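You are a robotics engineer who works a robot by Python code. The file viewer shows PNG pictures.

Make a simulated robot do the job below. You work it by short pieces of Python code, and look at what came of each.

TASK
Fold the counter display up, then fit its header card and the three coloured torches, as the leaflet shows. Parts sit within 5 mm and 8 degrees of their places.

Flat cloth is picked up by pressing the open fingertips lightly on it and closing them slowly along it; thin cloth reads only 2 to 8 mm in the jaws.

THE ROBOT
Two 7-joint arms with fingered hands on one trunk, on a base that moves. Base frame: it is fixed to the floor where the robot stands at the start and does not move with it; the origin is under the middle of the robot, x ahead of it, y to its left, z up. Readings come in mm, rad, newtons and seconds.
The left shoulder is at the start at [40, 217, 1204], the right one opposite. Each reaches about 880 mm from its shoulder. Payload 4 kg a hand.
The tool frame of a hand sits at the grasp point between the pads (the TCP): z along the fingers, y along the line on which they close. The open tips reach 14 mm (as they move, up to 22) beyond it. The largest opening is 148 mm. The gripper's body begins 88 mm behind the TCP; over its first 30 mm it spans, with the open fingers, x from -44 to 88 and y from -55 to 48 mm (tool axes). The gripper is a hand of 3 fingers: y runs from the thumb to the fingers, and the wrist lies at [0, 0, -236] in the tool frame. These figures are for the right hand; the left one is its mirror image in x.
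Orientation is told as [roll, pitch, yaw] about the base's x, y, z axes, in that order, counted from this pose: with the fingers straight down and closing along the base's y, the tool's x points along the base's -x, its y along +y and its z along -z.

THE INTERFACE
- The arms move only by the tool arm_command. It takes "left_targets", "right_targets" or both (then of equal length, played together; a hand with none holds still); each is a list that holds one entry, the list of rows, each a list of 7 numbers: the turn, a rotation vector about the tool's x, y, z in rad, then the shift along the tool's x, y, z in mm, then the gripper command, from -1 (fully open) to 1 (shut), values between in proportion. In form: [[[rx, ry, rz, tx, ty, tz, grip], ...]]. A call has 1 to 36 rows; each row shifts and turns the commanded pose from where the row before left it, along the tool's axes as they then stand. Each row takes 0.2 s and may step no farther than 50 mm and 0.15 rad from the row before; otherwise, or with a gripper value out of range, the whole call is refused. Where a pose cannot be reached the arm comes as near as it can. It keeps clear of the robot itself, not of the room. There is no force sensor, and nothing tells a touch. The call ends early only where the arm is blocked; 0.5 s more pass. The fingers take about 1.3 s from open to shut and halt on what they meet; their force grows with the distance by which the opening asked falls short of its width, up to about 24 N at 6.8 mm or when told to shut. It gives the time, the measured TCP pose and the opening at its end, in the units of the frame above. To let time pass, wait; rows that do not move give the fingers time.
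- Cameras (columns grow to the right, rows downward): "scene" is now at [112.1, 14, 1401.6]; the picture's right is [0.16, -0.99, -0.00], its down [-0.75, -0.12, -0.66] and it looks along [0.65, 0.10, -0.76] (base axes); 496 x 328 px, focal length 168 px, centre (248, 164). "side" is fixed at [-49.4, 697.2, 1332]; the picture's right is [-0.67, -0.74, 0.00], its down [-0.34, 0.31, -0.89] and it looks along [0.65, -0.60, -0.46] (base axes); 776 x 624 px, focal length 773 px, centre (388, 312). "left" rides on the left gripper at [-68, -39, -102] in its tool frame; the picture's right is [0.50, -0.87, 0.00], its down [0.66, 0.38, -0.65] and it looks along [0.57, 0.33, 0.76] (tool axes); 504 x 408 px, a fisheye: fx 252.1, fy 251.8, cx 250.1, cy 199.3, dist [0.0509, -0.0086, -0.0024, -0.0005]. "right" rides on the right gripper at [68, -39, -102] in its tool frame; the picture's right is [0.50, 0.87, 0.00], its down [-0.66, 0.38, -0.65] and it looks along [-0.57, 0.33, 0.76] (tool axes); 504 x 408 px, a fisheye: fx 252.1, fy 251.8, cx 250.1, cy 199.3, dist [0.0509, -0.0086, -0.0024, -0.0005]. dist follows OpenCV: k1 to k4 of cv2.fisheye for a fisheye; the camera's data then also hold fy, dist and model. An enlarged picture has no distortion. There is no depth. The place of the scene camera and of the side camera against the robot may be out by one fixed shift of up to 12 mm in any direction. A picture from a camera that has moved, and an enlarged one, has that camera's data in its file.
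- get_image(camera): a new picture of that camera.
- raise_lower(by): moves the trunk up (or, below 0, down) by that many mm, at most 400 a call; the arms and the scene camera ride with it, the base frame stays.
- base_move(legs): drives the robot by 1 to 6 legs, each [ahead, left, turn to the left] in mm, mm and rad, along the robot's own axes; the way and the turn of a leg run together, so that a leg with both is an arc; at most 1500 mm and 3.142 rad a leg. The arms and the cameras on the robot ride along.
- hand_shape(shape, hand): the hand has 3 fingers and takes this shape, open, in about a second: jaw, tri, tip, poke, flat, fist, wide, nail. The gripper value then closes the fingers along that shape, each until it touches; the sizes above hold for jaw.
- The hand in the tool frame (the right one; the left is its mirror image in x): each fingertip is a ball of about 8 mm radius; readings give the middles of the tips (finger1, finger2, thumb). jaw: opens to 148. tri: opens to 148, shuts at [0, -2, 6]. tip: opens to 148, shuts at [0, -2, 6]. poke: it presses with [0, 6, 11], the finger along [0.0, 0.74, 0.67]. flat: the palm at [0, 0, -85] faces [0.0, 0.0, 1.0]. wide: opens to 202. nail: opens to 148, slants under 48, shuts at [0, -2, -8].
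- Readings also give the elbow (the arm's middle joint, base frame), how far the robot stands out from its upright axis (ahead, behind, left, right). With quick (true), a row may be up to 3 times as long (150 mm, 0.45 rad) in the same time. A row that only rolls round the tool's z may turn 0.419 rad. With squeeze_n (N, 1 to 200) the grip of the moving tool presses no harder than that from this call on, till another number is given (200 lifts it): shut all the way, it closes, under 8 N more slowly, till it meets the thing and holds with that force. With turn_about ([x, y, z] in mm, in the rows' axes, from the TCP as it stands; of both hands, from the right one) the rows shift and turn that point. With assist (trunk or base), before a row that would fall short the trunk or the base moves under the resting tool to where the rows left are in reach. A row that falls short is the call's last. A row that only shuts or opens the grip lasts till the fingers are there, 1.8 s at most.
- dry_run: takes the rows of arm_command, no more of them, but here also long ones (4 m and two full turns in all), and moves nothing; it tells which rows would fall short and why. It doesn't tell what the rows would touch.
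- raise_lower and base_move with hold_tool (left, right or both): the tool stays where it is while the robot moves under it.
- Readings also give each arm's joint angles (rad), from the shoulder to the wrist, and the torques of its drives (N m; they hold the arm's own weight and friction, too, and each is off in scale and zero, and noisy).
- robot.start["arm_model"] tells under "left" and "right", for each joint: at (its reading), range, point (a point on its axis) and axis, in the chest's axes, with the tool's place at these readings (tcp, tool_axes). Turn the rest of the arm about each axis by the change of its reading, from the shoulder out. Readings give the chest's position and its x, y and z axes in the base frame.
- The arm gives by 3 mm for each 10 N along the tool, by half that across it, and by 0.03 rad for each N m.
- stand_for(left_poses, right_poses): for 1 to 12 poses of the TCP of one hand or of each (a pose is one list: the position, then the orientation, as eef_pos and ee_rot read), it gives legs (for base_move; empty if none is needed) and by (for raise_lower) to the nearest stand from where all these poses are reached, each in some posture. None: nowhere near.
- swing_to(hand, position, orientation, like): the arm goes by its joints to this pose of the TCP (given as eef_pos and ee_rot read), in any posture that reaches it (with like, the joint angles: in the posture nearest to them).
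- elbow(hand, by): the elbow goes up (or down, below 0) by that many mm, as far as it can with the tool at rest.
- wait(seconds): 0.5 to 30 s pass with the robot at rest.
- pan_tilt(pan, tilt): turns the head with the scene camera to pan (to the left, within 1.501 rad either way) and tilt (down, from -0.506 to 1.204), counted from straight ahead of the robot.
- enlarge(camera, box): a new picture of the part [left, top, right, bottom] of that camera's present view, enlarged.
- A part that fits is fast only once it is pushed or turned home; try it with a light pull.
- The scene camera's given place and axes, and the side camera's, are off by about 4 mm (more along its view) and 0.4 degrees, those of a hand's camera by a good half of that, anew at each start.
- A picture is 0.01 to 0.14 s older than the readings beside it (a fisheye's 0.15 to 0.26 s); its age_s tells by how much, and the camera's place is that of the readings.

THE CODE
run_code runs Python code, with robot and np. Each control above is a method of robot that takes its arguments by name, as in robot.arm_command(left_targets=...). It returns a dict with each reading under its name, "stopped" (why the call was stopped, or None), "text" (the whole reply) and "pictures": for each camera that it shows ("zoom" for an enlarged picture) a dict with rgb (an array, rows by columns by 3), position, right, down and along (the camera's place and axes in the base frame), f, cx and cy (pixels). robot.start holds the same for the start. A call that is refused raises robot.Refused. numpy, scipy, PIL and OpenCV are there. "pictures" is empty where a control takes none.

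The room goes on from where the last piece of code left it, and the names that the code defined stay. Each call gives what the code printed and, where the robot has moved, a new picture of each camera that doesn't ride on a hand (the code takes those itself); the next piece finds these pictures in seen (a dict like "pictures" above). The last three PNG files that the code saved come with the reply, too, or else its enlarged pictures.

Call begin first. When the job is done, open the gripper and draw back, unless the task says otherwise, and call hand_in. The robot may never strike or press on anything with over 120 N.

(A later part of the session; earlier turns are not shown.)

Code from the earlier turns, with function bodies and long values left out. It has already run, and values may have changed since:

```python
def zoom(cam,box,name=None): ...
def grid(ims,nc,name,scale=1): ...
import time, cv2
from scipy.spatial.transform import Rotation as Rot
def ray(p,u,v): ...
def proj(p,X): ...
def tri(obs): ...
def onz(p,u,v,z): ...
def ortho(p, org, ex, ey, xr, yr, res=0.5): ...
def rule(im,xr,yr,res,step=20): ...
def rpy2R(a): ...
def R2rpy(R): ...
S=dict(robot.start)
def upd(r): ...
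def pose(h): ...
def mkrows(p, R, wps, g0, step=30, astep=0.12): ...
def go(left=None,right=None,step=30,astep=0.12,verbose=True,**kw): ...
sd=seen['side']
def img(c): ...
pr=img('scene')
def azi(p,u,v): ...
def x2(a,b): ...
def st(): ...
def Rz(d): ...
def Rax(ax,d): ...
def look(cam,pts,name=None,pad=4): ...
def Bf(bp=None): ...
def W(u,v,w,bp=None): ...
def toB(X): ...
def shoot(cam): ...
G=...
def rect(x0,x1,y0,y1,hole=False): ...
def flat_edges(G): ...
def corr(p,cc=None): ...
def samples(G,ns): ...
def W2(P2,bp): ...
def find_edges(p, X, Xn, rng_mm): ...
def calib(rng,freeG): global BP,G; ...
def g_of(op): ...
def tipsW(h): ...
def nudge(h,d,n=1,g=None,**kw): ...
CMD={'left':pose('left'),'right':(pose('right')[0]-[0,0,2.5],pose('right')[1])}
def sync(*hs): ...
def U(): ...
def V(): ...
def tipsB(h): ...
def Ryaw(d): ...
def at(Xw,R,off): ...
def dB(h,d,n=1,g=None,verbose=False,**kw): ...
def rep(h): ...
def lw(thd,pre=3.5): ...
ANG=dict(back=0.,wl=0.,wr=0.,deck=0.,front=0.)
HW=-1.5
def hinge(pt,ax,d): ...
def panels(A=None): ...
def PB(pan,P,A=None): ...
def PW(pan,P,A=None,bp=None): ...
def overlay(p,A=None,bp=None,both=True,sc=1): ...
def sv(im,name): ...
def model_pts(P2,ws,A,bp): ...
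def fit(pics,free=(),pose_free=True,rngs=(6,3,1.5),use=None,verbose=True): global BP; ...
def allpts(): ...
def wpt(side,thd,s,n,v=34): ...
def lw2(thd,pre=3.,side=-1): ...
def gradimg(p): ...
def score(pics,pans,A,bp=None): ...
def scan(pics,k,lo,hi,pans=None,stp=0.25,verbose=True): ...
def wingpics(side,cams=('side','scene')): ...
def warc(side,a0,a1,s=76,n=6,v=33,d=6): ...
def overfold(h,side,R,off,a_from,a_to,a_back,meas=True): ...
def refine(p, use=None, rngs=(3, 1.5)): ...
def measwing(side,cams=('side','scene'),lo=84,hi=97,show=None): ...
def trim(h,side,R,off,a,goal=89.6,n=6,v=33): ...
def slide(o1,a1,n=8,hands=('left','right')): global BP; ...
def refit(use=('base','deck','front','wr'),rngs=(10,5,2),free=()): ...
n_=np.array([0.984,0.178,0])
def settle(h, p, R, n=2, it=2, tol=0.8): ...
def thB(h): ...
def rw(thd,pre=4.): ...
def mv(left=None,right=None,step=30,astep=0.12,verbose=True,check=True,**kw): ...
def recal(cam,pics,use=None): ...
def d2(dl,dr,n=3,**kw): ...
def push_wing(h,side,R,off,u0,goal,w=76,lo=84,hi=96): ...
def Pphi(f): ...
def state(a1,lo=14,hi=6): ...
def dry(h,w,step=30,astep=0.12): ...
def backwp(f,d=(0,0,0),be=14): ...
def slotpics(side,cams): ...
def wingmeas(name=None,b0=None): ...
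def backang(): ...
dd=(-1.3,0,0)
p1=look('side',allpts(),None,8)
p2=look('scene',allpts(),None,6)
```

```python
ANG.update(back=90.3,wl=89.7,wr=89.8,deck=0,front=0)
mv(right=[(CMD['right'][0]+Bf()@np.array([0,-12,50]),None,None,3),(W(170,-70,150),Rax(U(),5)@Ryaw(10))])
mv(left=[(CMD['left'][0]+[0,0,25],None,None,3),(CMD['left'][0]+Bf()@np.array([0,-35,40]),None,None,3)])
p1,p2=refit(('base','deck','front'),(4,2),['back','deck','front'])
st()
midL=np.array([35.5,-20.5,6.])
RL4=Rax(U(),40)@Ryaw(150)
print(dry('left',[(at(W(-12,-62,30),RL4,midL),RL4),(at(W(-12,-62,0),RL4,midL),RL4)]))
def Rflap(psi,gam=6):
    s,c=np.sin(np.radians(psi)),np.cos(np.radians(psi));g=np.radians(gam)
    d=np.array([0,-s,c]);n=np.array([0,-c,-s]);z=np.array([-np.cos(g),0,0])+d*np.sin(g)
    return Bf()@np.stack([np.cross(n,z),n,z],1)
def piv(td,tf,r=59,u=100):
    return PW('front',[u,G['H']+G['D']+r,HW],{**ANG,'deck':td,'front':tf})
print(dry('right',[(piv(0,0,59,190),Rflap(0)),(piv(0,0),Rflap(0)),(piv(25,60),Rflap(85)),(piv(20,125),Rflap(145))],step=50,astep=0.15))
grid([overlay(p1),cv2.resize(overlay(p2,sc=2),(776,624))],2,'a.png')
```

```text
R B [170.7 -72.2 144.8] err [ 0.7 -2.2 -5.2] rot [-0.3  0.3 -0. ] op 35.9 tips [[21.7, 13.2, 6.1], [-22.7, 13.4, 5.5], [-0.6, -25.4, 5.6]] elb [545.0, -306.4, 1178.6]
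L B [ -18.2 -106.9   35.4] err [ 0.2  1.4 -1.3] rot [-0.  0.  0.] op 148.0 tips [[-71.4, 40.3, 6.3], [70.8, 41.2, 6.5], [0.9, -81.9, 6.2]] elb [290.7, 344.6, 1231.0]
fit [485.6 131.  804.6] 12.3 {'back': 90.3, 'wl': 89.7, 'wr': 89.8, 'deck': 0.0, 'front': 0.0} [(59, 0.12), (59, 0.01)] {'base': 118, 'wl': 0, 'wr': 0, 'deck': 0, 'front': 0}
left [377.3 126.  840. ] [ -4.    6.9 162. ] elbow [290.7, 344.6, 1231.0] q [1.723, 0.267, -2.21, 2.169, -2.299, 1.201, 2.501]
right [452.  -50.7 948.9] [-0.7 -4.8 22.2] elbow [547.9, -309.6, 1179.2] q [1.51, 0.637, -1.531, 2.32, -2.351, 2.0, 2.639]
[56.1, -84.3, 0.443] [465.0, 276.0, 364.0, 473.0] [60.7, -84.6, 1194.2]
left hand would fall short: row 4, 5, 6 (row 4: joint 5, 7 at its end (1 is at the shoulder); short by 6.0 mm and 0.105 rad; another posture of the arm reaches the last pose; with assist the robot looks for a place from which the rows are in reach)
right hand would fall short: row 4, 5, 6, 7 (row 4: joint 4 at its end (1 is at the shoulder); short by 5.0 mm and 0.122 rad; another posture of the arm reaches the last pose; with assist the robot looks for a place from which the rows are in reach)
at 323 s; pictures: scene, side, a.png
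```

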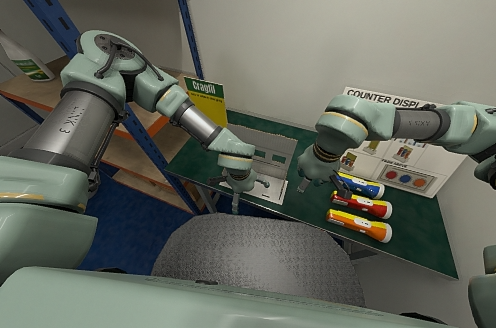

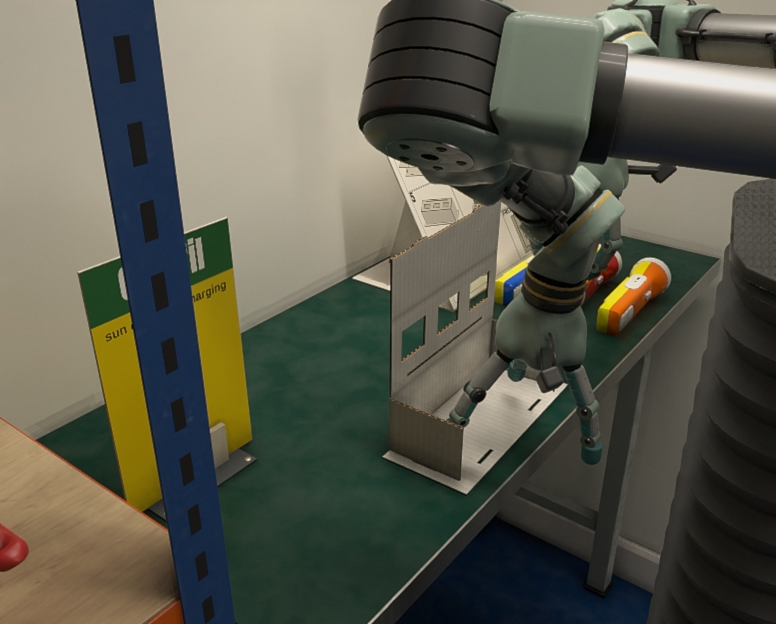

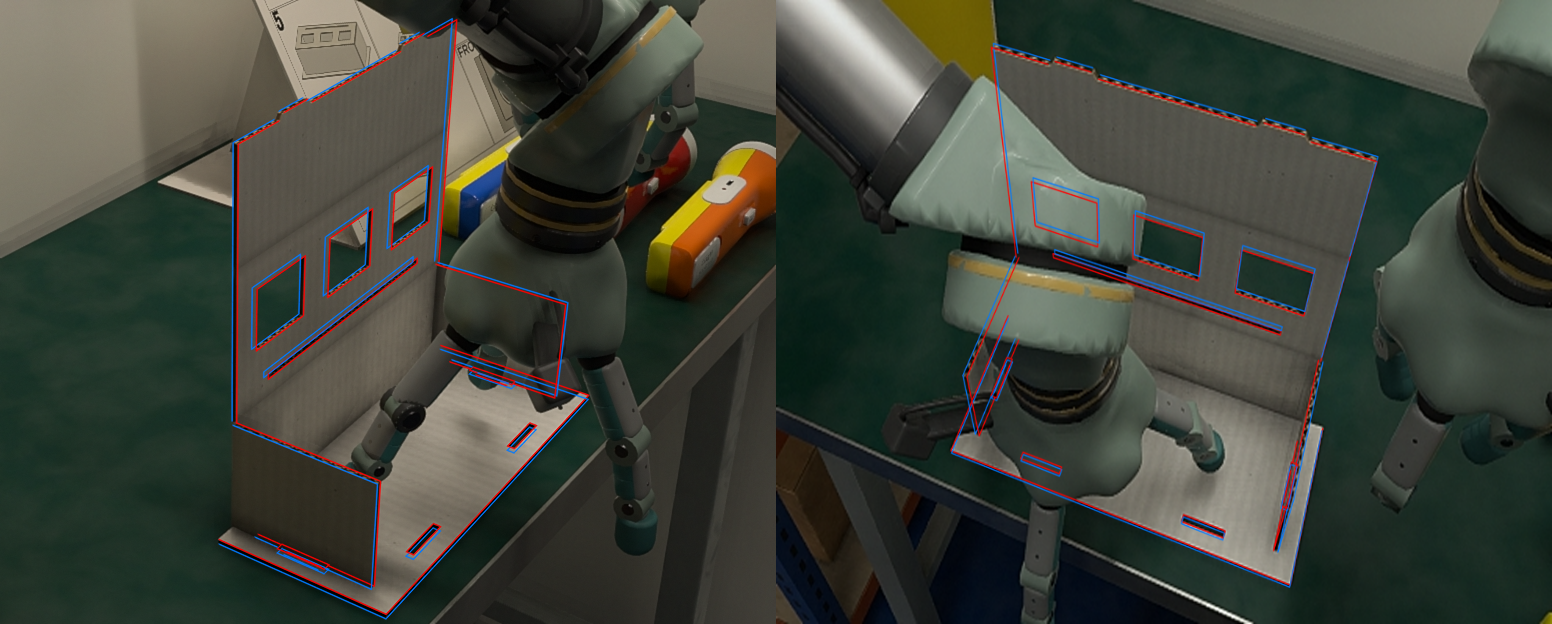

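```python
AM=robot.start['arm_model']
def rodr(a,t):
    K=np.array([[0,-a[2],a[1]],[a[2],0,-a[0]],[-a[1],a[0],0]]);return np.eye(3)+np.sin(t)*K+(1-np.cos(t))*K@K
for h in AM:
    m=AM[h];m['A']=np.array(m['axis'])/np.linalg.norm(m['axis'],axis=1)[:,None];m['P']=np.array(m['point']);m['lo'],m['hi']=np.array(m['range']).T
    U_,_,V_=np.linalg.svd(np.array(m['tool_axes']).T);m['R']=U_@V_
def chest_now():
    U_,_,V_=np.linalg.svd(np.array(S['chest axes']).T);return np.array(S['chest position'],float),U_@V_
def chest_of(x,y,hd,z=1203.): 
    R=Rz(hd);return np.array([x,y,z])+R@[5,0,0],R
def fk(h,q,ch):
    m=AM[h];R=ch[1].copy();t=ch[0].copy();pts=[];ax=[]
    for i in range(7):
        pts.append(R@m['P'][i]+t);ax.append(R@m['A'][i])
        Q=rodr(m['A'][i],q[i]-m['at'][i]);t=t+R@(m['P'][i]-Q@m['P'][i]);R=R@Q
    return R@np.array(m['tcp'])+t,R@m['R'],np.array(pts),np.array(ax)
def ik(h,p,R,q0,ch,it=60,cen=0.02):
    m=AM[h];q=np.array(q0,float);mid=(m['lo']+m['hi'])/2;hr=(m['hi']-m['lo'])/2
    for k in range(it):
        pp,RR_,P,A=fk(h,q,ch)
        e=np.r_[(p-pp)/300,Rot.from_matrix(R@RR_.T).as_rotvec()]
        if np.linalg.norm(e)<1e-3 and k>1: return q,True
        J=np.vstack([np.cross(A,pp-P).T/300,A.T]);Ji=J.T@np.linalg.inv(J@J.T+1e-3*np.eye(6))
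        x=(q-mid)/hr;g=-np.sign(x)*np.maximum(0,np.abs(x)-0.8)*2.0
        dq=Ji@e+((np.eye(7)-Ji@J)@g*0.5 if k<it-10 and k<6 else 0)
        dq*=min(1,0.4/np.abs(dq).max()+1e-9);q=np.clip(q+dq,m['lo'],m['hi'])
    return q,False
def margin(h,q): m=AM[h];return min((q-m['lo']).min(),(m['hi']-q).min())
def densify(w,step=40,astep=0.25):
    out=[w[0][:2]]
    for (p0,R0_),(p1,R1) in zip([x[:2] for x in w[:-1]],[x[:2] for x in w[1:]]):
        rv=Rot.from_matrix(R0_.T@R1).as_rotvec();n=max(1,int(np.ceil(max(np.linalg.norm(p1-p0)/step,np.linalg.norm(rv)/astep))))
        out+=[(p0+(p1-p0)*t,R0_@Rot.from_rotvec(rv*t).as_matrix()) for t in np.arange(1,n+1)/n]
    return out
t_n=np.array([-0.178,0.984,0])
def clear(h,q,ch):
    pp,R,P,A=fk(h,q,ch);wr=pp-236*R[:,2]
    el=P[3]
    pts=[(P[1]+(el-P[1])*t,75) for t in(0.5,0.75,1)]+[(el+(wr-el)*t,55) for t in(0.33,0.66,1)]
    d={}
    for X,r in pts:
        a,b=X@n_,X@t_n
        c={'shelf':np.hypot(max(0,375-a),max(0,452-b))-r,'back':828-a-r,'right':b+635-r,'table':np.hypot(max(0,373-a),max(0,X[2]-(850 if b<-150 else 802)))-r}
        for k,v in c.items(): d[k]=min(d.get(k,1e9),v)
    loc=[(X-ch[0])@ch[1] for X,r in pts[2:]]
    d['body']=min(np.hypot(x[0],x[1])-150-55 for x in loc)
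    return d
def follow(h,w,q0,ch):
    q=np.array(q0);Q=[]
    for p,R in densify(w):
        q,ok=ik(h,p,R,q,ch)
        if not ok: return None
        Q.append(q)
    return np.array(Q)
def assess(h,Q,ch):
    cl={}
    for q in Q:
        for k,v in clear(h,q,ch).items(): cl[k]=min(cl.get(k,1e9),round(v))
    return round(min(margin(h,q) for q in Q),2),cl
def postures(h,w,ch,n=25,seed=0,top=4,verbose=True):
    rs=np.random.RandomState(seed);m=AM[h];res=[];qn=np.array(S[h+'_joint angles'])
    for i in range(n):
        q0=qn.copy() if i==0 else np.r_[qn[:4]+rs.randn(4)*0.5,rs.uniform(m['lo'][4:],m['hi'][4:])*0.85]
        q,ok=ik(h,*w[0][:2],np.clip(q0,m['lo'],m['hi']),ch)
        if not ok: continue
        Q=follow(h,w,q,ch)
        if Q is None: continue
        mg,cl=assess(h,Q,ch);res.append((min(mg,0.4)+min(0,min(cl.values())-30)/50,mg,cl,Q))
    res.sort(key=lambda x:-x[0])
    if verbose:
        for s,mg,cl,Q in res[:top]: print(h,round(s,2),mg,cl,np.round(Q[0],2).tolist(),np.round(Q[-1],2).tolist(),'elb',fk(h,Q[0],ch)[2][3].round())
        if not res: print(h,'none')
    return res
ch=chest_now()
for h in('left','right'):
    o=fk(h,S[h+'_joint angles'],ch);print(o[0]-pose(h)[0],o[2][3],S[h+'_elbow'],clear(h,S[h+'_joint angles'],ch))
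wL=[(at(W(-12,-62,30),RL4,midL),RL4),(at(W(-12,-62,0),RL4,midL),RL4)]
wR=[(piv(0,0,59,190),Rflap(0)),(piv(0,0),Rflap(0)),(piv(25,25),Rflap(50)),(piv(25,70),Rflap(95)),(piv(20,125),Rflap(145))]
t0=time.time()
for stand in[(56,-84,25.4),(-30,-110,19),(-60,-110,15),(-60,-60,10)]:
    print(stand);c=chest_of(*stand);postures('left',wL,c,n=12,top=3);postures('right',wR,c,n=15,top=3)
print(time.time()-t0)
```

```text
[-3.4 -0.4  1.8] [ 292.1  344.  1231.9] [290.7, 344.6, 1231.0] {'shelf': np.float64(92.57526118149059), 'back': np.float64(404.35589267339674), 'right': np.float64(635.3436672617644), 'table': np.float64(218.89944966874225), 'body': np.float64(141.4909705276943)}
[-3.6 -0.1  2.7] [ 547.8 -308.4 1177.1] [547.9, -309.6, 1179.2] {'shelf': np.float64(528.4286526098279), 'back': np.float64(268.91388043314254), 'right': np.float64(158.99193745434854), 'table': np.float64(252.08054766189935), 'body': np.float64(163.59009080652663)}
(56, -84, 25.4)
left 0.2 0.2 {'shelf': 94, 'back': 404, 'right': 626, 'table': 147, 'body': 43} [1.4, 0.21, -2.33, 2.32, 0.88, -1.89, 0.74] [1.25, 0.29, -2.25, 2.24, 0.79, -1.88, 0.6] elb [ 295.  330. 1125.]
left 0.2 0.2 {'shelf': 94, 'back': 404, 'right': 626, 'table': 147, 'body': 43} [1.4, 0.21, -2.33, 2.32, 0.88, -1.89, 0.74] [1.25, 0.29, -2.25, 2.24, 0.79, -1.88, 0.6] elb [ 295.  330. 1125.]
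left 0.2 0.2 {'shelf': 92, 'back': 420, 'right': 626, 'table': 147, 'body': 43} [1.33, 0.28, -2.24, 2.32, 0.88, -1.93, 0.65] [1.24, 0.3, -2.23, 2.24, 0.78, -1.89, 0.58] elb [ 276.  345. 1102.]
right 0.1 0.44 {'shelf': 689, 'back': 258, 'right': 38, 'table': 15, 'body': 212} [0.18, 0.81, -0.21, 1.84, -1.05, 1.15, -0.13] [0.1, 0.6, -0.34, 1.91, -1.51, 1.14, -2.54] elb [ 366. -465.  957.]
right 0.04 0.44 {'shelf': 689, 'back': 258, 'right': 58, 'table': 12, 'body': 201} [0.16, 0.72, -0.11, 1.84, -1.2, 1.25, -0.06] [0.09, 0.56, -0.29, 1.91, -1.56, 1.19, -2.54] elb [ 356. -446.  936.]
right -0.16 0.34 {'shelf': 689, 'back': 258, 'right': 5, 'table': 24, 'body': 239} [1.51, 1.13, -2.22, 1.84, -2.23, -1.07, 2.39] [1.09, 0.97, -1.91, 1.91, -2.49, -0.61, -0.38] elb [ 480. -478. 1175.]
(-30, -110, 19)
left 0.37 0.37 {'shelf': 119, 'back': 480, 'right': 626, 'table': 147, 'body': 126} [1.41, 0.4, -2.19, 2.14, 0.82, -1.62, 0.43] [1.31, 0.41, -2.17, 2.07, 0.74, -1.6, 0.39] elb [ 218.  331. 1132.]
left 0.35 0.35 {'shelf': 120, 'back': 477, 'right': 626, 'table': 147, 'body': 126} [1.43, 0.39, -2.22, 2.14, 0.82, -1.61, 0.45] [1.33, 0.4, -2.19, 2.07, 0.74, -1.59, 0.41] elb [ 222.  328. 1137.]
left 0.34 0.34 {'shelf': 121, 'back': 475, 'right': 626, 'table': 147, 'body': 126} [1.43, 0.38, -2.23, 2.14, 0.82, -1.6, 0.46] [1.33, 0.4, -2.2, 2.07, 0.74, -1.59, 0.41] elb [ 223.  327. 1140.]
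right 0.19 0.31 {'shelf': 689, 'back': 258, 'right': 51, 'table': 24, 'body': 311} [1.47, 0.79, -2.15, 1.37, -2.16, -1.3, 2.69] [1.26, 0.68, -2.02, 1.48, -2.46, -0.9, -0.04] elb [ 414. -442. 1162.]
right 0.19 0.31 {'shelf': 689, 'back': 258, 'right': 52, 'table': 24, 'body': 311} [1.48, 0.79, -2.16, 1.37, -2.15, -1.31, 2.69] [1.26, 0.68, -2.02, 1.48, -2.46, -0.9, -0.04] elb [ 415. -441. 1164.]
right 0.17 0.29 {'shelf': 689, 'back': 258, 'right': 60, 'table': 24, 'body': 311} [1.54, 0.76, -2.28, 1.37, -2.04, -1.36, 2.65] [1.27, 0.68, -2.02, 1.48, -2.46, -0.9, -0.05] elb [ 420. -432. 1176.]
(-60, -110, 15)
left 0.4 0.4 {'shelf': 125, 'back': 490, 'right': 626, 'table': 147, 'body': 151} [1.41, 0.45, -2.17, 2.09, 0.83, -1.57, 0.4] [1.32, 0.46, -2.15, 2.02, 0.75, -1.55, 0.36] elb [ 208.  328. 1135.]
left 0.36 0.36 {'shelf': 127, 'back': 487, 'right': 626, 'table': 147, 'body': 151} [1.43, 0.44, -2.2, 2.09, 0.82, -1.56, 0.42] [1.34, 0.45, -2.17, 2.02, 0.75, -1.54, 0.38] elb [ 212.  325. 1141.]
left 0.35 0.35 {'shelf': 127, 'back': 485, 'right': 626, 'table': 147, 'body': 151} [1.44, 0.43, -2.22, 2.09, 0.82, -1.55, 0.43] [1.34, 0.44, -2.18, 2.02, 0.75, -1.54, 0.39] elb [ 213.  324. 1144.]
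right 0.07 0.19 {'shelf': 689, 'back': 258, 'right': 89, 'table': 24, 'body': 309} [1.51, 0.58, -2.31, 1.12, -1.95, -1.53, 2.81] [1.29, 0.53, -2.05, 1.27, -2.44, -1.05, 0.1] elb [ 387. -402. 1167.]
right 0.06 0.18 {'shelf': 689, 'back': 258, 'right': 122, 'table': 24, 'body': 207} [0.77, 0.46, -0.49, 1.11, -1.3, 1.58, -0.35] [0.59, 0.35, -0.54, 1.27, -1.55, 1.45, -2.82] elb [ 316. -388.  983.]
right 0.05 0.17 {'shelf': 689, 'back': 258, 'right': 94, 'table': 24, 'body': 224} [0.86, 0.56, -0.79, 1.11, -0.98, 1.44, -0.44] [0.63, 0.4, -0.67, 1.27, -1.4, 1.35, -2.83] elb [ 328. -414. 1012.]
(-60, -60, 10)
left 0.36 0.36 {'shelf': 110, 'back': 439, 'right': 626, 'table': 147, 'body': 125} [1.42, 0.37, -2.21, 2.13, 0.93, -1.73, 0.61] [1.33, 0.39, -2.18, 2.06, 0.85, -1.71, 0.57] elb [ 259.  329. 1136.]
left 0.36 0.36 {'shelf': 110, 'back': 439, 'right': 626, 'table': 147, 'body': 125} [1.42, 0.38, -2.21, 2.13, 0.93, -1.73, 0.61] [1.33, 0.39, -2.18, 2.06, 0.85, -1.71, 0.57] elb [ 259.  329. 1136.]
left 0.34 0.34 {'shelf': 111, 'back': 438, 'right': 626, 'table': 147, 'body': 125} [1.43, 0.37, -2.22, 2.13, 0.93, -1.72, 0.62] [1.33, 0.38, -2.19, 2.06, 0.85, -1.71, 0.57] elb [ 261.  327. 1139.]
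right -0.02 0.1 {'shelf': 689, 'back': 258, 'right': 155, 'table': 24, 'body': 212} [0.83, 0.43, -0.53, 0.99, -1.35, 1.74, -0.46] [0.63, 0.35, -0.56, 1.21, -1.56, 1.57, -2.91] elb [ 305. -356.  997.]
right -0.03 0.09 {'shelf': 689, 'back': 258, 'right': 128, 'table': 24, 'body': 229} [0.93, 0.53, -0.86, 0.99, -1.0, 1.61, -0.54] [0.67, 0.4, -0.7, 1.21, -1.4, 1.47, -2.91] elb [ 315. -382. 1024.]
right -0.03 0.09 {'shelf': 689, 'back': 258, 'right': 126, 'table': 24, 'body': 230} [0.94, 0.54, -0.89, 0.99, -0.97, 1.59, -0.55] [0.68, 0.41, -0.72, 1.21, -1.38, 1.46, -2.92] elb [ 316. -384. 1028.]
3.2151126861572266
at 323 s; pictures: none, as the robot has not moved
```

```python
upd(robot.pan_tilt(pan=-0.9,tilt=0.45));a=img('scene');a['cam']='scene';sv(cv2.resize(a['rgb'],None,fx=2,fy=2,interpolation=cv2.INTER_CUBIC),'a.png')
upd(robot.pan_tilt(pan=-1.2,tilt=1.1));b=img('scene');b['cam']='scene';sv(cv2.resize(b['rgb'],None,fx=2,fy=2,interpolation=cv2.INTER_CUBIC),'b.png')
upd(robot.pan_tilt(pan=0.12,tilt=0.95))
sv(cv2.resize(pr['rgb'],None,fx=2,fy=2,interpolation=cv2.INTER_CUBIC),'c.png')
```

```text
at 328 s; pictures: scene, side, a.png, b.png, c.png
```

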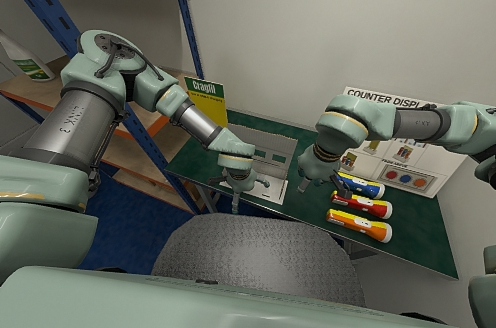

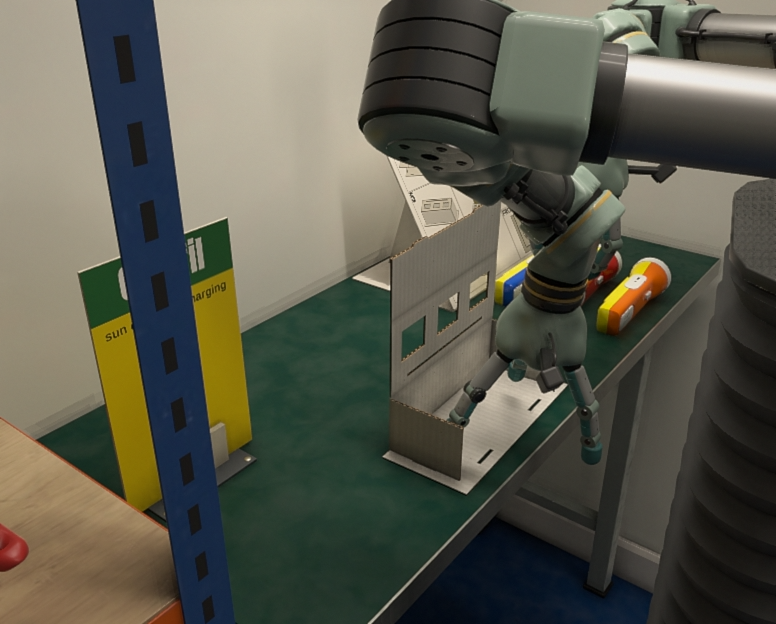

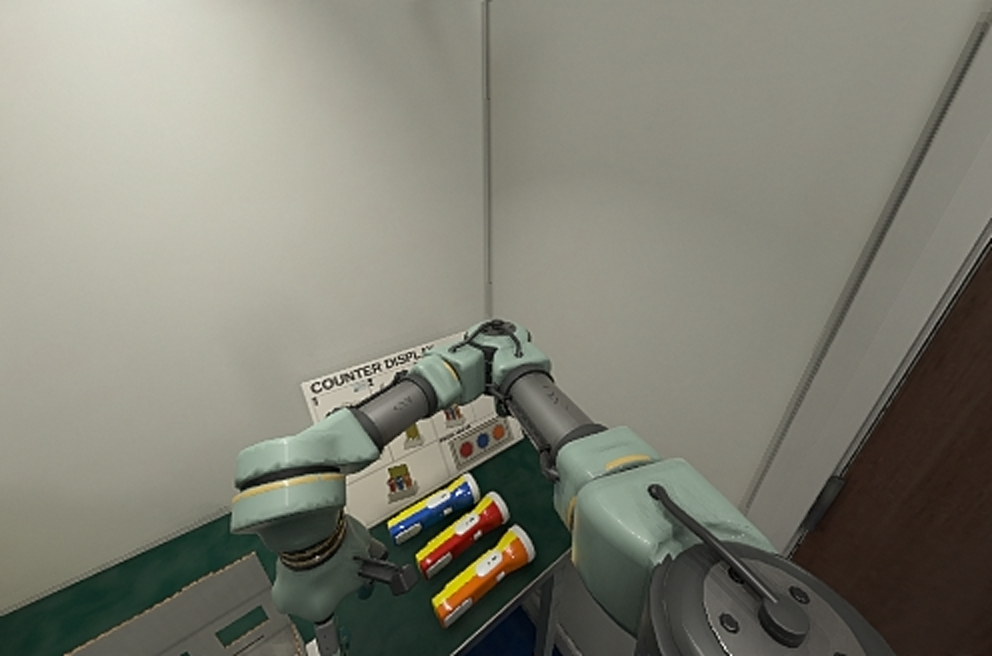

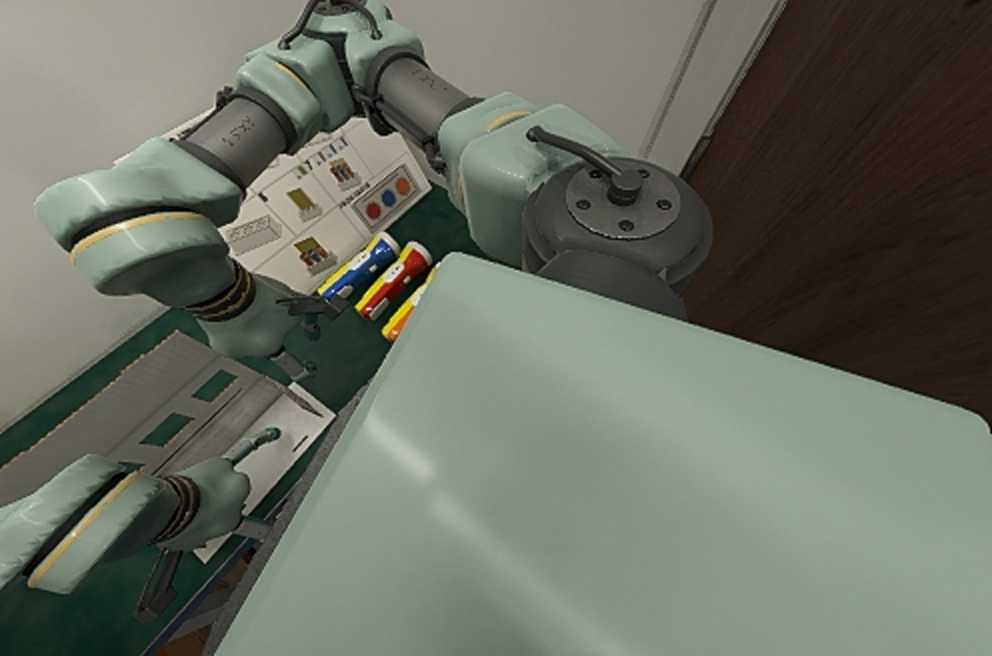

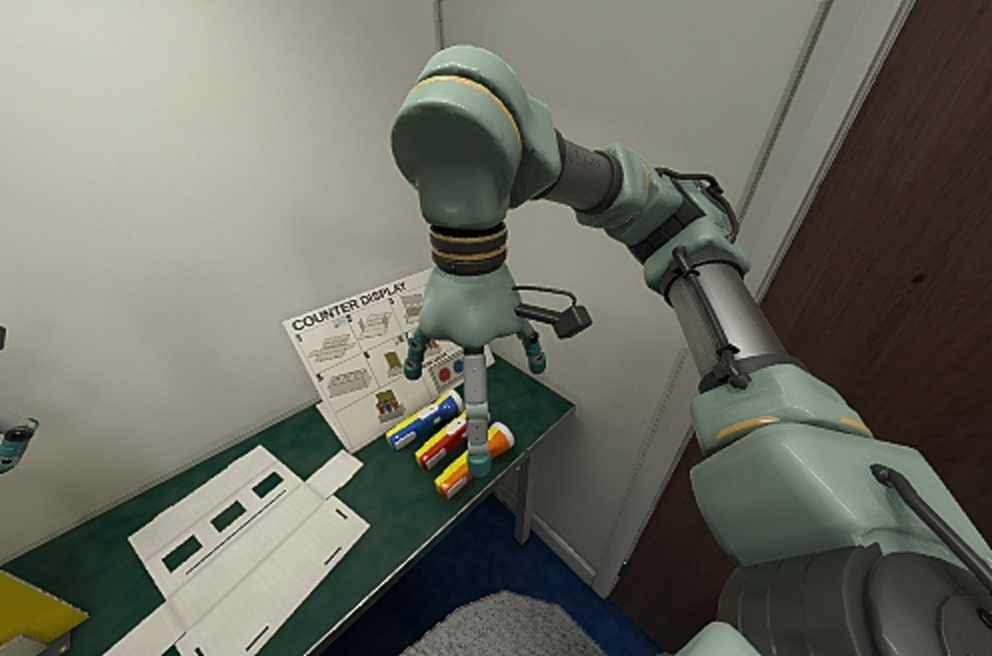

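```python
c=x2(azi(a,244,75),azi(sd,499.5,40));print(c,c@n_[:2],c@t_n[:2])
for u,v in((302,299),(265,268),(330,326)):
    X=onz(pr,u,v,0);print(X,X@n_,X@t_n)
def pivd(td,r=62,u=100): return PW('deck',[u,G['H']+r,HW],{**ANG,'deck':td})
wD=[(pivd(0,62,170),Rflap(0,0)),(pivd(0),Rflap(0,0)),(pivd(70),Rflap(70,0))]
for stand in[(-10,-90,20),(0,-60,22),(-20,-70,24),(10,-80,15)]:
    print(stand);c=chest_of(*stand);postures('left',wL,c,n=10,top=1);postures('right',wR,c,n=30,top=5)
```

```text
[ 932.1 -480.2] 831.6739227645488 -638.4558587457177
[ 248.1 -607.9    0. ] 135.9420511031369 -642.3559965671462
[ 547.  -522.6   -0. ] 445.1844551616629 -611.6118864900185
[  56.9 -644.9    0. ] -58.78534430319904 -644.7634209417072
(-10, -90, 20)
left 0.33 0.33 {'shelf': 109, 'back': 450, 'right': 626, 'table': 147, 'body': 98} [1.41, 0.32, -2.23, 2.18, 0.86, -1.71, 0.55] [1.31, 0.34, -2.21, 2.11, 0.78, -1.69, 0.5] elb [ 248.  333. 1132.]
right 0.25 0.37 {'shelf': 689, 'back': 258, 'right': 45, 'table': 24, 'body': 301} [1.5, 0.89, -2.18, 1.49, -2.18, -1.27, 2.63] [1.25, 0.77, -2.02, 1.6, -2.47, -0.85, -0.11] elb [ 426. -446. 1169.]
right 0.23 0.35 {'shelf': 689, 'back': 258, 'right': 42, 'table': 24, 'body': 301} [1.47, 0.9, -2.14, 1.49, -2.21, -1.26, 2.65] [1.25, 0.77, -2.02, 1.6, -2.47, -0.85, -0.11] elb [ 424. -449. 1164.]
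right 0.23 0.35 {'shelf': 689, 'back': 258, 'right': 42, 'table': 24, 'body': 301} [1.46, 0.9, -2.12, 1.49, -2.22, -1.25, 2.66] [1.25, 0.77, -2.02, 1.6, -2.47, -0.85, -0.11] elb [ 423. -450. 1163.]
right 0.18 0.3 {'shelf': 689, 'back': 258, 'right': 51, 'table': 24, 'body': 301} [1.54, 0.86, -2.27, 1.49, -2.1, -1.31, 2.6] [1.25, 0.77, -2.02, 1.6, -2.47, -0.85, -0.11] elb [ 430. -440. 1179.]
right 0.18 0.3 {'shelf': 689, 'back': 258, 'right': 36, 'table': 24, 'body': 301} [1.4, 0.92, -2.02, 1.49, -2.31, -1.22, 2.7] [1.25, 0.77, -2.02, 1.6, -2.48, -0.85, -0.11] elb [ 418. -457. 1151.]
(0, -60, 22)
left 0.33 0.33 {'shelf': 103, 'back': 431, 'right': 626, 'table': 147, 'body': 73} [1.4, 0.2, -2.23, 2.18, 0.93, -1.79, 0.63] [1.31, 0.22, -2.22, 2.11, 0.85, -1.77, 0.57] elb [ 267.  334. 1127.]
right 0.24 0.36 {'shelf': 689, 'back': 258, 'right': 48, 'table': 24, 'body': 300} [1.49, 1.02, -2.17, 1.56, -2.23, -1.29, 2.64] [1.24, 0.89, -2.03, 1.68, -2.48, -0.86, -0.15] elb [ 425. -444. 1171.]
right 0.22 0.34 {'shelf': 689, 'back': 258, 'right': 46, 'table': 24, 'body': 300} [1.46, 1.03, -2.13, 1.56, -2.27, -1.27, 2.66] [1.24, 0.89, -2.03, 1.68, -2.48, -0.86, -0.15] elb [ 422. -446. 1166.]
right 0.22 0.34 {'shelf': 689, 'back': 258, 'right': 45, 'table': 24, 'body': 300} [1.46, 1.03, -2.12, 1.56, -2.27, -1.27, 2.66] [1.24, 0.89, -2.03, 1.68, -2.48, -0.86, -0.15] elb [ 422. -447. 1166.]
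right 0.17 0.29 {'shelf': 689, 'back': 258, 'right': 40, 'table': 24, 'body': 300} [1.38, 1.05, -1.99, 1.56, -2.36, -1.24, 2.71] [1.23, 0.89, -2.03, 1.68, -2.49, -0.86, -0.14] elb [ 416. -453. 1153.]
right 0.16 0.28 {'shelf': 689, 'back': 258, 'right': 54, 'table': 24, 'body': 300} [1.55, 0.99, -2.29, 1.56, -2.15, -1.32, 2.6] [1.24, 0.89, -2.04, 1.68, -2.48, -0.86, -0.15] elb [ 430. -436. 1182.]
(-20, -70, 24)
left 0.34 0.34 {'shelf': 115, 'back': 461, 'right': 626, 'table': 147, 'body': 95} [1.44, 0.18, -2.23, 2.1, 0.89, -1.65, 0.53] [1.34, 0.2, -2.21, 2.03, 0.82, -1.64, 0.47] elb [ 238.  329. 1138.]
right 0.21 0.33 {'shelf': 689, 'back': 258, 'right': 54, 'table': 24, 'body': 316} [1.48, 1.02, -2.16, 1.5, -2.22, -1.31, 2.68] [1.23, 0.9, -2.02, 1.63, -2.47, -0.89, -0.11] elb [ 417. -439. 1168.]
right 0.2 0.32 {'shelf': 689, 'back': 258, 'right': 53, 'table': 24, 'body': 316} [1.46, 1.03, -2.13, 1.5, -2.24, -1.31, 2.68] [1.23, 0.9, -2.02, 1.63, -2.47, -0.89, -0.11] elb [ 416. -440. 1166.]
right 0.19 0.31 {'shelf': 689, 'back': 258, 'right': 52, 'table': 24, 'body': 316} [1.45, 1.03, -2.11, 1.5, -2.25, -1.3, 2.69] [1.23, 0.9, -2.02, 1.63, -2.48, -0.89, -0.11] elb [ 415. -441. 1164.]
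right 0.16 0.28 {'shelf': 689, 'back': 258, 'right': 61, 'table': 24, 'body': 316} [1.55, 0.99, -2.29, 1.5, -2.12, -1.36, 2.63] [1.24, 0.9, -2.02, 1.63, -2.47, -0.89, -0.11] elb [ 423. -430. 1181.]
right 0.16 0.28 {'shelf': 689, 'back': 258, 'right': 57, 'table': 24, 'body': 248} [0.54, 0.91, -0.62, 1.5, -0.78, 1.26, -0.41] [0.32, 0.65, -0.44, 1.63, -1.35, 1.24, -2.72] elb [ 349. -448. 1014.]
(10, -80, 15)
left 0.22 0.22 {'shelf': 97, 'back': 402, 'right': 626, 'table': 147, 'body': 76} [1.41, 0.34, -2.3, 2.29, 0.9, -1.88, 0.76] [1.26, 0.4, -2.21, 2.22, 0.82, -1.88, 0.64] elb [ 298.  327. 1129.]
right 0.24 0.36 {'shelf': 689, 'back': 258, 'right': 41, 'table': 24, 'body': 284} [1.48, 0.82, -2.15, 1.5, -2.21, -1.25, 2.64] [1.27, 0.69, -2.05, 1.61, -2.48, -0.84, -0.12] elb [ 426. -450. 1165.]
right 0.23 0.35 {'shelf': 689, 'back': 258, 'right': 40, 'table': 24, 'body': 284} [1.47, 0.82, -2.14, 1.5, -2.23, -1.25, 2.65] [1.27, 0.69, -2.05, 1.61, -2.48, -0.84, -0.12] elb [ 425. -452. 1163.]
right 0.2 0.32 {'shelf': 689, 'back': 258, 'right': 35, 'table': 24, 'body': 284} [1.43, 0.84, -2.05, 1.5, -2.3, -1.22, 2.68] [1.27, 0.69, -2.05, 1.61, -2.48, -0.84, -0.12] elb [ 421. -457. 1153.]
right 0.17 0.29 {'shelf': 689, 'back': 258, 'right': 50, 'table': 24, 'body': 284} [1.55, 0.78, -2.28, 1.5, -2.1, -1.31, 2.59] [1.27, 0.69, -2.06, 1.61, -2.47, -0.84, -0.12] elb [ 432. -441. 1180.]
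right 0.15 0.27 {'shelf': 689, 'back': 258, 'right': 29, 'table': 24, 'body': 252} [0.89, 0.85, -1.15, 1.5, -0.5, 1.13, -0.56] [0.53, 0.61, -0.82, 1.61, -1.19, 1.07, -2.73] elb [ 375. -472. 1049.]
at 328 s; pictures: none, as the robot has not moved
```

```python
mv(left=[(CMD['left'][0]+Bf()@np.array([0,-60,50]),None,None,3),(CMD['left'][0]+Bf()@np.array([-60,-70,110]),None,None,3)])
def drive(x,y,hd,hold=None):
    X,Y,H=S['robot x, y, heading'];d=Rz(-np.degrees(H))@np.array([x-X,y-Y,0])
    legs=[[float(d[0]),float(d[1]),0.],[0.,0.,float(np.radians(hd)-H)]]
    legs=[l for l in legs if abs(l[0])+abs(l[1])>1 or abs(l[2])>0.004]
    r=upd(robot.base_move(legs=legs,**({'hold_tool':hold} if hold else {})));print('drive',r['stopped'],S['robot x, y, heading']);sync()
drive(-20,-90,20);st()
def simswing(h,q1,n=10):
    ch=chest_now();q0=np.array(S[h+'_joint angles'])
    for t in np.linspace(0,1,n+1):
        q=q0+(q1-q0)*t;p,R,P,A=fk(h,q,ch)
        print(round(t,1),'tcpB',toB(p).round(),'wristB',toB(p-236*R[:,2]).round(),'elb',P[3].round(),{k:round(v) for k,v in clear(h,q,ch).items() if v<80})
ch=chest_now()
preR=(piv(0,0,59,200)+[0,0,40]-V()*40,Rflap(0))
rR=postures('right',[preR]+wR,ch,n=30,top=3)
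preL=(at(W(-70,-170,130),RL4,midL),RL4)
rL=postures('left',[preL]+wL,ch,n=15,top=2)
simswing('right',rR[0][3][0]);simswing('left',rL[0][3][0])
```

```text
left hand would fall short: row 6 (row 6: joint 4 at its end (1 is at the shoulder); short by 18.0 mm and 0.0 rad; the last pose is in reach with the trunk moved by -50.0 mm; with assist the robot looks for a place from which the rows are in reach)
left fingertips at the last pose, as now bent (base frame): [[217.0, 152.0, 934.0], [352.0, 107.0, 951.0], [322.0, 246.0, 951.0]]
Traceback (most recent call last):
  File "code68", line 2, in <module>
    mv(left=[(CMD['left'][0]+Bf()@np.array([0,-60,50]),None,None,3),(CMD['left'][0]+Bf()@np.array([-60,-70,110]),None,None,3)])
    ~~^^^^^^^^^^^^^^^^^^^^^^^^^^^^^^^^^^^^^^^^^^^^^^^^^^^^^^^^^^^^^^^^^^^^^^^^^^^^^^^^^^^^^^^^^^^^^^^^^^^^^^^^^^^^^^^^^^^^^^^^^
  File "code47", line 13, in mv
    if 'every row is in reach' not in t: print(t);raise RuntimeError('out of reach')
                                                  ^^^^^^^^^^^^^^^^^^^^^^^^^^^^^^^^^^
RuntimeError: out of reach
at 328 s; pictures: scene, side
```

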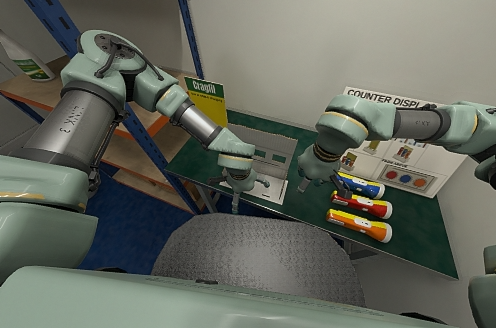

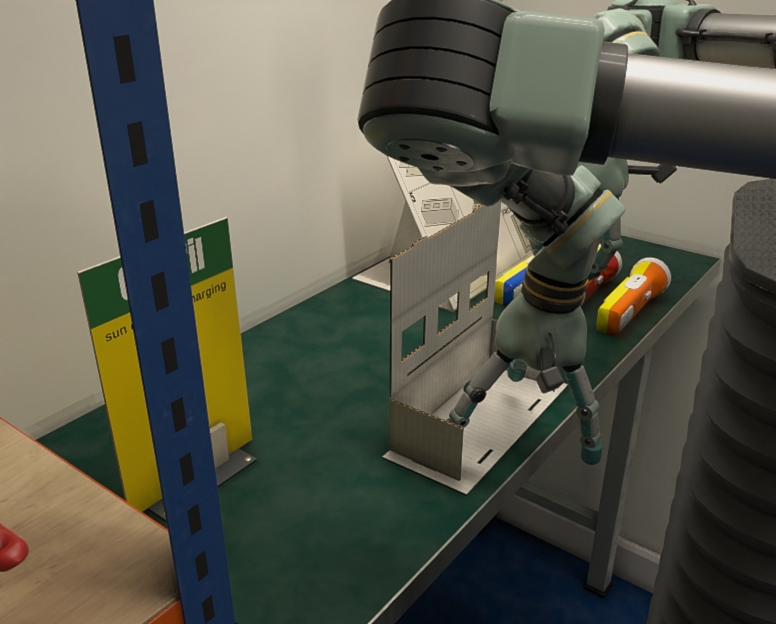

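```python
mv(left=[(CMD['left'][0]+Bf()@np.array([10,-30,60]),None,None,3)])
def drive(x,y,hd,hold=None):
    X,Y,H=S['robot x, y, heading'];d=Rz(-np.degrees(H))@np.array([x-X,y-Y,0])
    legs=[[float(d[0]),float(d[1]),0.],[0.,0.,float(np.radians(hd)-H)]]
    legs=[l for l in legs if abs(l[0])+abs(l[1])>1 or abs(l[2])>0.004]
    r=upd(robot.base_move(legs=legs,**({'hold_tool':hold} if hold else {})));print('drive',r['stopped'],S['robot x, y, heading']);sync()
drive(-20,-90,20);st()
def simswing(h,q1,n=10):
    ch=chest_now();q0=np.array(S[h+'_joint angles'])
    for t in np.linspace(0,1,n+1):
        q=q0+(q1-q0)*t;p,R,P,A=fk(h,q,ch)
        print(round(t,1),'tcpB',toB(p).round(),'wristB',toB(p-236*R[:,2]).round(),'elb',P[3].round(),{k:round(v) for k,v in clear(h,q,ch).items() if v<80})
ch=chest_now()
preR=(piv(0,0,59,200)+[0,0,40]-V()*40,Rflap(0))
rR=postures('right',[preR]+wR,ch,n=30,top=3)
preL=(at(W(-70,-170,130),RL4,midL),RL4)
rL=postures('left',[preL]+wL,ch,n=15,top=2)
simswing('right',rR[0][3][0]);simswing('left',rL[0][3][0])
```

```text
L B [  -6.5 -140.2   97.9] err [ 1.9 -1.9  1.2] rot [-0.  0.  0.] op 148.0 tips [[-71.4, 40.3, 6.3], [70.8, 41.2, 6.5], [0.9, -81.9, 6.2]] elb [287.7, 337.2, 1277.9]
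drive None [-16.0, -89.3, 0.349]
left [290.   77.5 902. ] [ -4.    6.9 156.7] elbow [252.7, 311.1, 1276.8] q [1.819, 0.265, -2.122, 2.327, -2.248, 1.29, 2.569]
right [380.2 -90.  950.1] [-0.7 -4.8 17. ] elbow [451.4, -354.8, 1182.0] q [1.491, 0.637, -1.546, 2.318, -2.375, 1.986, 2.644]
[-16.0, -89.3, 0.349] [464.0, 276.0, 365.0, 473.0] [-13.3, -90.5, 1205.4]
right 0.14 0.3 {'shelf': 689, 'back': 258, 'right': 30, 'table': 22, 'body': 228} [0.53, 0.85, -0.52, 1.69, -0.91, 1.16, -0.16] [0.42, 0.53, -0.52, 1.56, -1.43, 1.26, -2.7] elb [ 325. -480. 1002.]
right 0.1 0.3 {'shelf': 689, 'back': 258, 'right': 45, 'table': 20, 'body': 220} [0.48, 0.78, -0.39, 1.69, -1.05, 1.24, -0.09] [0.4, 0.51, -0.47, 1.56, -1.48, 1.31, -2.7] elb [ 318. -466.  982.]
right 0.07 0.31 {'shelf': 689, 'back': 258, 'right': 66, 'table': 18, 'body': 211} [0.44, 0.7, -0.26, 1.69, -1.2, 1.34, -0.03] [0.38, 0.48, -0.42, 1.56, -1.54, 1.35, -2.7] elb [ 311. -446.  961.]
left none
0.0 tcpB [ 194. -154.  149.] wristB [ 193. -175.  384.] elb [ 451. -357. 1182.] {}
0.1 tcpB [ 176. -170.  143.] wristB [ 199. -155.  378.] elb [ 447. -366. 1156.] {}
0.2 tcpB [ 159. -184.  145.] wristB [ 210. -134.  370.] elb [ 440. -376. 1132.] {}
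0.3 tcpB [ 142. -191.  152.] wristB [ 225. -114.  359.] elb [ 431. -387. 1108.] {}
0.4 tcpB [ 129. -192.  165.] wristB [244. -95. 347.] elb [ 420. -399. 1087.] {}
0.5 tcpB [ 120. -185.  182.] wristB [268. -77. 331.] elb [ 407. -411. 1067.] {}
0.6 tcpB [ 118. -169.  200.] wristB [295. -62. 314.] elb [ 393. -424. 1050.] {'right': 73}
0.7 tcpB [ 123. -145.  219.] wristB [325. -51. 295.] elb [ 378. -437. 1034.] {'right': 62}
0.8 tcpB [ 138. -115.  236.] wristB [359. -43. 274.] elb [ 361. -451. 1021.] {'right': 52}
0.9 tcpB [163. -79. 249.] wristB [396. -40. 254.] elb [ 343. -465. 1010.] {'right': 41}
1.0 tcpB [200. -41. 258.] wristB [435. -41. 233.] elb [ 325. -480. 1002.] {'right': 30}
Traceback (most recent call last):
  File "code69", line 19, in <module>
    simswing('right',rR[0][3][0]);simswing('left',rL[0][3][0])
                                                  ~~^^^
IndexError: list index out of range
at 332 s; pictures: scene, side
```

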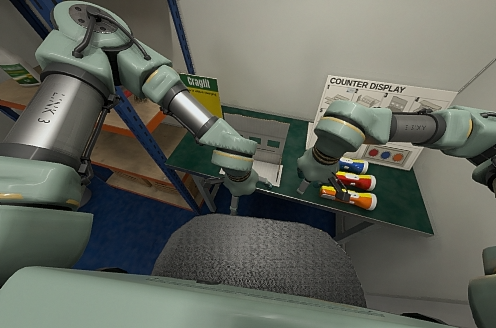

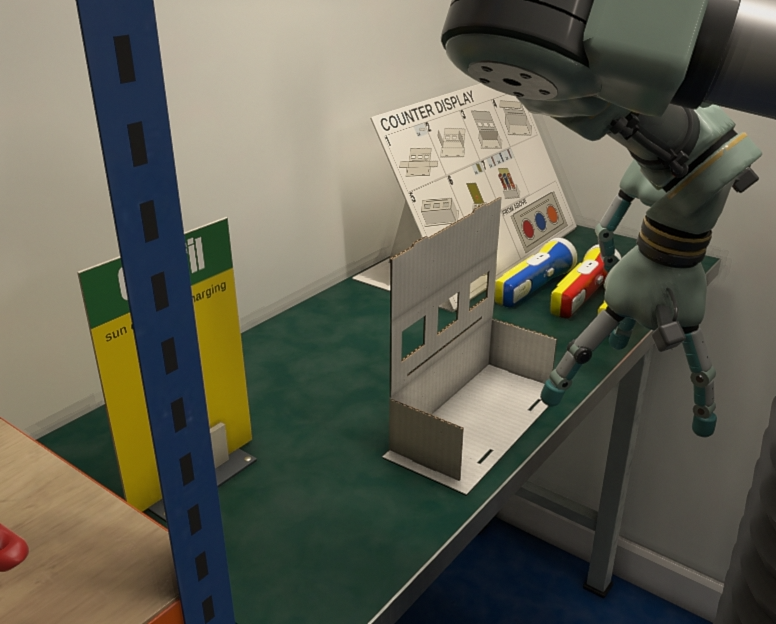

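```python
ch=chest_now()
def midof(yaw):
    T=np.array([[-71,41,6],[71,41,6],[0,-82,6.]]);v=(T@(Bf().T@Ryaw(yaw)).T)[:,1];return T[np.argsort(v)[1:]].mean(0)
for yaw in(150,30,270):
  for az in(0,-20):
    R=Rz(az)@Rax(U(),40)@Ryaw(yaw);m_=midof(yaw)
    w=[(at(W(-12,-120,70),R,m_),R),(at(W(-12,-62,30),R,m_),R),(at(W(-12,-62,0),R,m_),R)]
    print('yaw',yaw,'az',az);r=postures('left',w,ch,n=16,top=0)
    for sg in(1,-1):
        x=[a for a in r if np.sign(a[3][0][5])==sg]
        if x: print('  ',x[0][1],x[0][2],np.round(x[0][3][0],2).tolist(),np.round(x[0][3][-1],2).tolist())
preR=(piv(0,0,59,190)+[0,0,20]-V()*30,Rflap(25))
r=postures('right',[preR]+wR,ch,n=40,top=0)
for sg in(1,-1):
    x=[a for a in r if np.sign(a[3][0][5])==sg]
    for y in x[:2]: print('  ',y[1],y[2],np.round(y[3][0],2).tolist(),np.round(y[3][-1],2).tolist())
qR=[a for a in r if a[3][0][5]<0][0][3][0];simswing('right',qR)
```

```text
yaw 150 az 0
   0.11 {'shelf': 109, 'back': 441, 'right': 623, 'table': 147, 'body': 54} [1.54, 0.23, -2.34, 2.41, 1.0, -1.92, 0.87] [1.3, 0.35, -2.17, 2.08, 0.77, -1.67, 0.44]
yaw 150 az -20
   0.09 {'shelf': 79, 'back': 491, 'right': 688, 'table': 142, 'body': 98} [1.51, 0.52, -2.31, 2.43, 0.6, -1.5, 0.22] [1.31, 0.54, -2.17, 2.09, 0.49, -1.22, -0.06]
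yaw 30 az 0
   0.11 {'shelf': 262, 'back': 521, 'right': 623, 'table': 147, 'body': 54} [0.39, 0.36, -1.02, 2.41, 2.21, 2.39, -1.01] [0.27, 0.28, -0.84, 2.08, 2.47, 1.85, -0.87]
   0.11 {'shelf': 109, 'back': 441, 'right': 623, 'table': 147, 'body': 54} [1.54, 0.23, -2.34, 2.41, 1.0, -1.92, -1.23] [1.3, 0.35, -2.17, 2.08, 0.77, -1.67, -1.65]
yaw 30 az -20
   0.09 {'shelf': 79, 'back': 490, 'right': 688, 'table': 142, 'body': 98} [1.51, 0.52, -2.31, 2.43, 0.6, -1.5, -1.88] [1.31, 0.54, -2.17, 2.09, 0.49, -1.22, -2.15]
yaw 270 az 0
   0.02 {'shelf': 105, 'back': 476, 'right': 624, 'table': 147, 'body': 54} [1.31, 0.39, -2.07, 2.41, 2.76, 2.09, -1.82] [1.05, 0.46, -1.85, 2.08, 2.8, 1.77, -1.97]
   0.11 {'shelf': 119, 'back': 521, 'right': 623, 'table': 147, 'body': 54} [1.04, 0.48, -1.76, 2.41, 1.05, -2.23, 2.52] [1.02, 0.47, -1.81, 2.08, 0.74, -1.78, 2.23]
yaw 270 az -20
   0.09 {'shelf': 105, 'back': 512, 'right': 688, 'table': 142, 'body': 98} [1.17, 0.68, -1.88, 2.43, 0.72, -1.61, 1.95] [1.11, 0.62, -1.9, 2.09, 0.55, -1.27, 1.79]
   0.29 {'shelf': 689, 'back': 258, 'right': 40, 'table': 24, 'body': 239} [0.62, 0.84, -0.66, 1.58, -0.86, 1.22, -0.72] [0.44, 0.57, -0.59, 1.56, -1.35, 1.21, -2.72]
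   0.27 {'shelf': 689, 'back': 258, 'right': 31, 'table': 24, 'body': 247} [0.68, 0.88, -0.78, 1.58, -0.75, 1.18, -0.79] [0.47, 0.6, -0.64, 1.56, -1.29, 1.16, -2.73]
   0.34 {'shelf': 689, 'back': 258, 'right': 32, 'table': 24, 'body': 309} [1.55, 0.93, -2.19, 1.58, -2.24, -1.24, 2.22] [1.25, 0.75, -2.02, 1.56, -2.47, -0.88, -0.09]
   0.34 {'shelf': 689, 'back': 258, 'right': 34, 'table': 24, 'body': 309} [1.57, 0.92, -2.22, 1.58, -2.21, -1.25, 2.2] [1.25, 0.75, -2.02, 1.56, -2.47, -0.88, -0.09]
0.0 tcpB [ 194. -154.  149.] wristB [ 193. -175.  384.] elb [ 451. -357. 1182.] {}
0.1 tcpB [ 159. -114.  138.] wristB [ 200. -153.  367.] elb [ 449. -368. 1182.] {}
0.2 tcpB [129. -77. 135.] wristB [ 212. -130.  350.] elb [ 446. -378. 1183.] {}
0.3 tcpB [106. -42. 140.] wristB [ 227. -109.  332.] elb [ 443. -389. 1183.] {}
0.4 tcpB [ 92. -13. 151.] wristB [246. -90. 313.] elb [ 440. -399. 1183.] {}
0.5 tcpB [ 87.   8. 167.] wristB [268. -72. 295.] elb [ 436. -410. 1184.] {'right': 79}
0.6 tcpB [ 91.  21. 185.] wristB [294. -56. 277.] elb [ 432. -421. 1184.] {'right': 69}
0.7 tcpB [104.  24. 203.] wristB [323. -43. 260.] elb [ 428. -431. 1184.] {'right': 60}
0.8 tcpB [125.  16. 220.] wristB [355. -33. 243.] elb [ 423. -442. 1184.] {'right': 50}
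0.9 tcpB [154.  -3. 232.] wristB [389. -25. 228.] elb [ 418. -452. 1184.] {'right': 41}
1.0 tcpB [190. -31. 238.] wristB [425. -21. 215.] elb [ 412. -462. 1184.] {'right': 32}
at 332 s; pictures: none, as the robot has not moved
```

```python
qn=np.array(S['left_joint angles'])
for yaw in(150,30):
  for az,be in((-20,35),(-25,38),(-30,40)):
    R=Rz(az)@Rax(U(),be)@Ryaw(yaw);m_=midof(yaw)
    w=[(at(W(-5,-62,30),R,m_),R),(at(W(-5,-62,0),R,m_),R)]
    r=postures('left',w,ch,n=25,top=0)
    x=[a for a in r if a[3][0][5]>0 and a[3][0][4]<0]
    print(yaw,az,be,(x[0][1],np.round(x[0][3][0],2).tolist(),np.round(x[0][3][-1],2).tolist()) if x else None)
R=Rax(U(),40)@Ryaw(150);m_=midof(150)
preL=(at(W(-12,-110,70),R,m_),R)
r=postures('left',[preL]+wL,ch,n=16,top=1);simswing('left',r[0][3][0])
```

```text
150 -20 35 None
150 -25 38 None
150 -30 40 None
30 -20 35 None
30 -25 38 None
30 -30 40 None
left 0.13 0.13 {'shelf': 109, 'back': 441, 'right': 624, 'table': 147, 'body': 63} [1.55, 0.24, -2.34, 2.38, 0.98, -1.86, 0.82] [1.3, 0.35, -2.17, 2.08, 0.77, -1.67, 0.44] elb [ 261.  308. 1179.]
0.0 tcpB [  13. -206.  101.] wristB [   9. -240.  334.] elb [ 251.  312. 1279.] {}
0.1 tcpB [  49. -280.   93.] wristB [   7. -244.  322.] elb [ 254.  312. 1270.] {}
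0.2 tcpB [  93. -336.  110.] wristB [   5. -248.  311.] elb [ 255.  312. 1260.] {}
0.3 tcpB [ 141. -360.  141.] wristB [   3. -253.  300.] elb [ 257.  312. 1249.] {}
0.4 tcpB [ 183. -348.  169.] wristB [   1. -258.  289.] elb [ 258.  312. 1239.] {}
0.5 tcpB [ 209. -307.  180.] wristB [  -1. -263.  278.] elb [ 259.  311. 1229.] {}
0.6 tcpB [ 210. -251.  169.] wristB [  -3. -269.  267.] elb [ 260.  311. 1219.] {}
0.7 tcpB [ 183. -198.  139.] wristB [  -6. -276.  257.] elb [ 261.  310. 1209.] {'body': 79}
0.8 tcpB [ 130. -160.  100.] wristB [  -8. -282.  248.] elb [ 261.  310. 1199.] {'body': 74}
0.9 tcpB [  61. -143.   67.] wristB [ -10. -290.  238.] elb [ 261.  309. 1189.] {'body': 68}
1.0 tcpB [ -12. -145.   48.] wristB [ -12. -297.  229.] elb [ 261.  308. 1179.] {'body': 63}
at 332 s; pictures: none, as the robot has not moved
```

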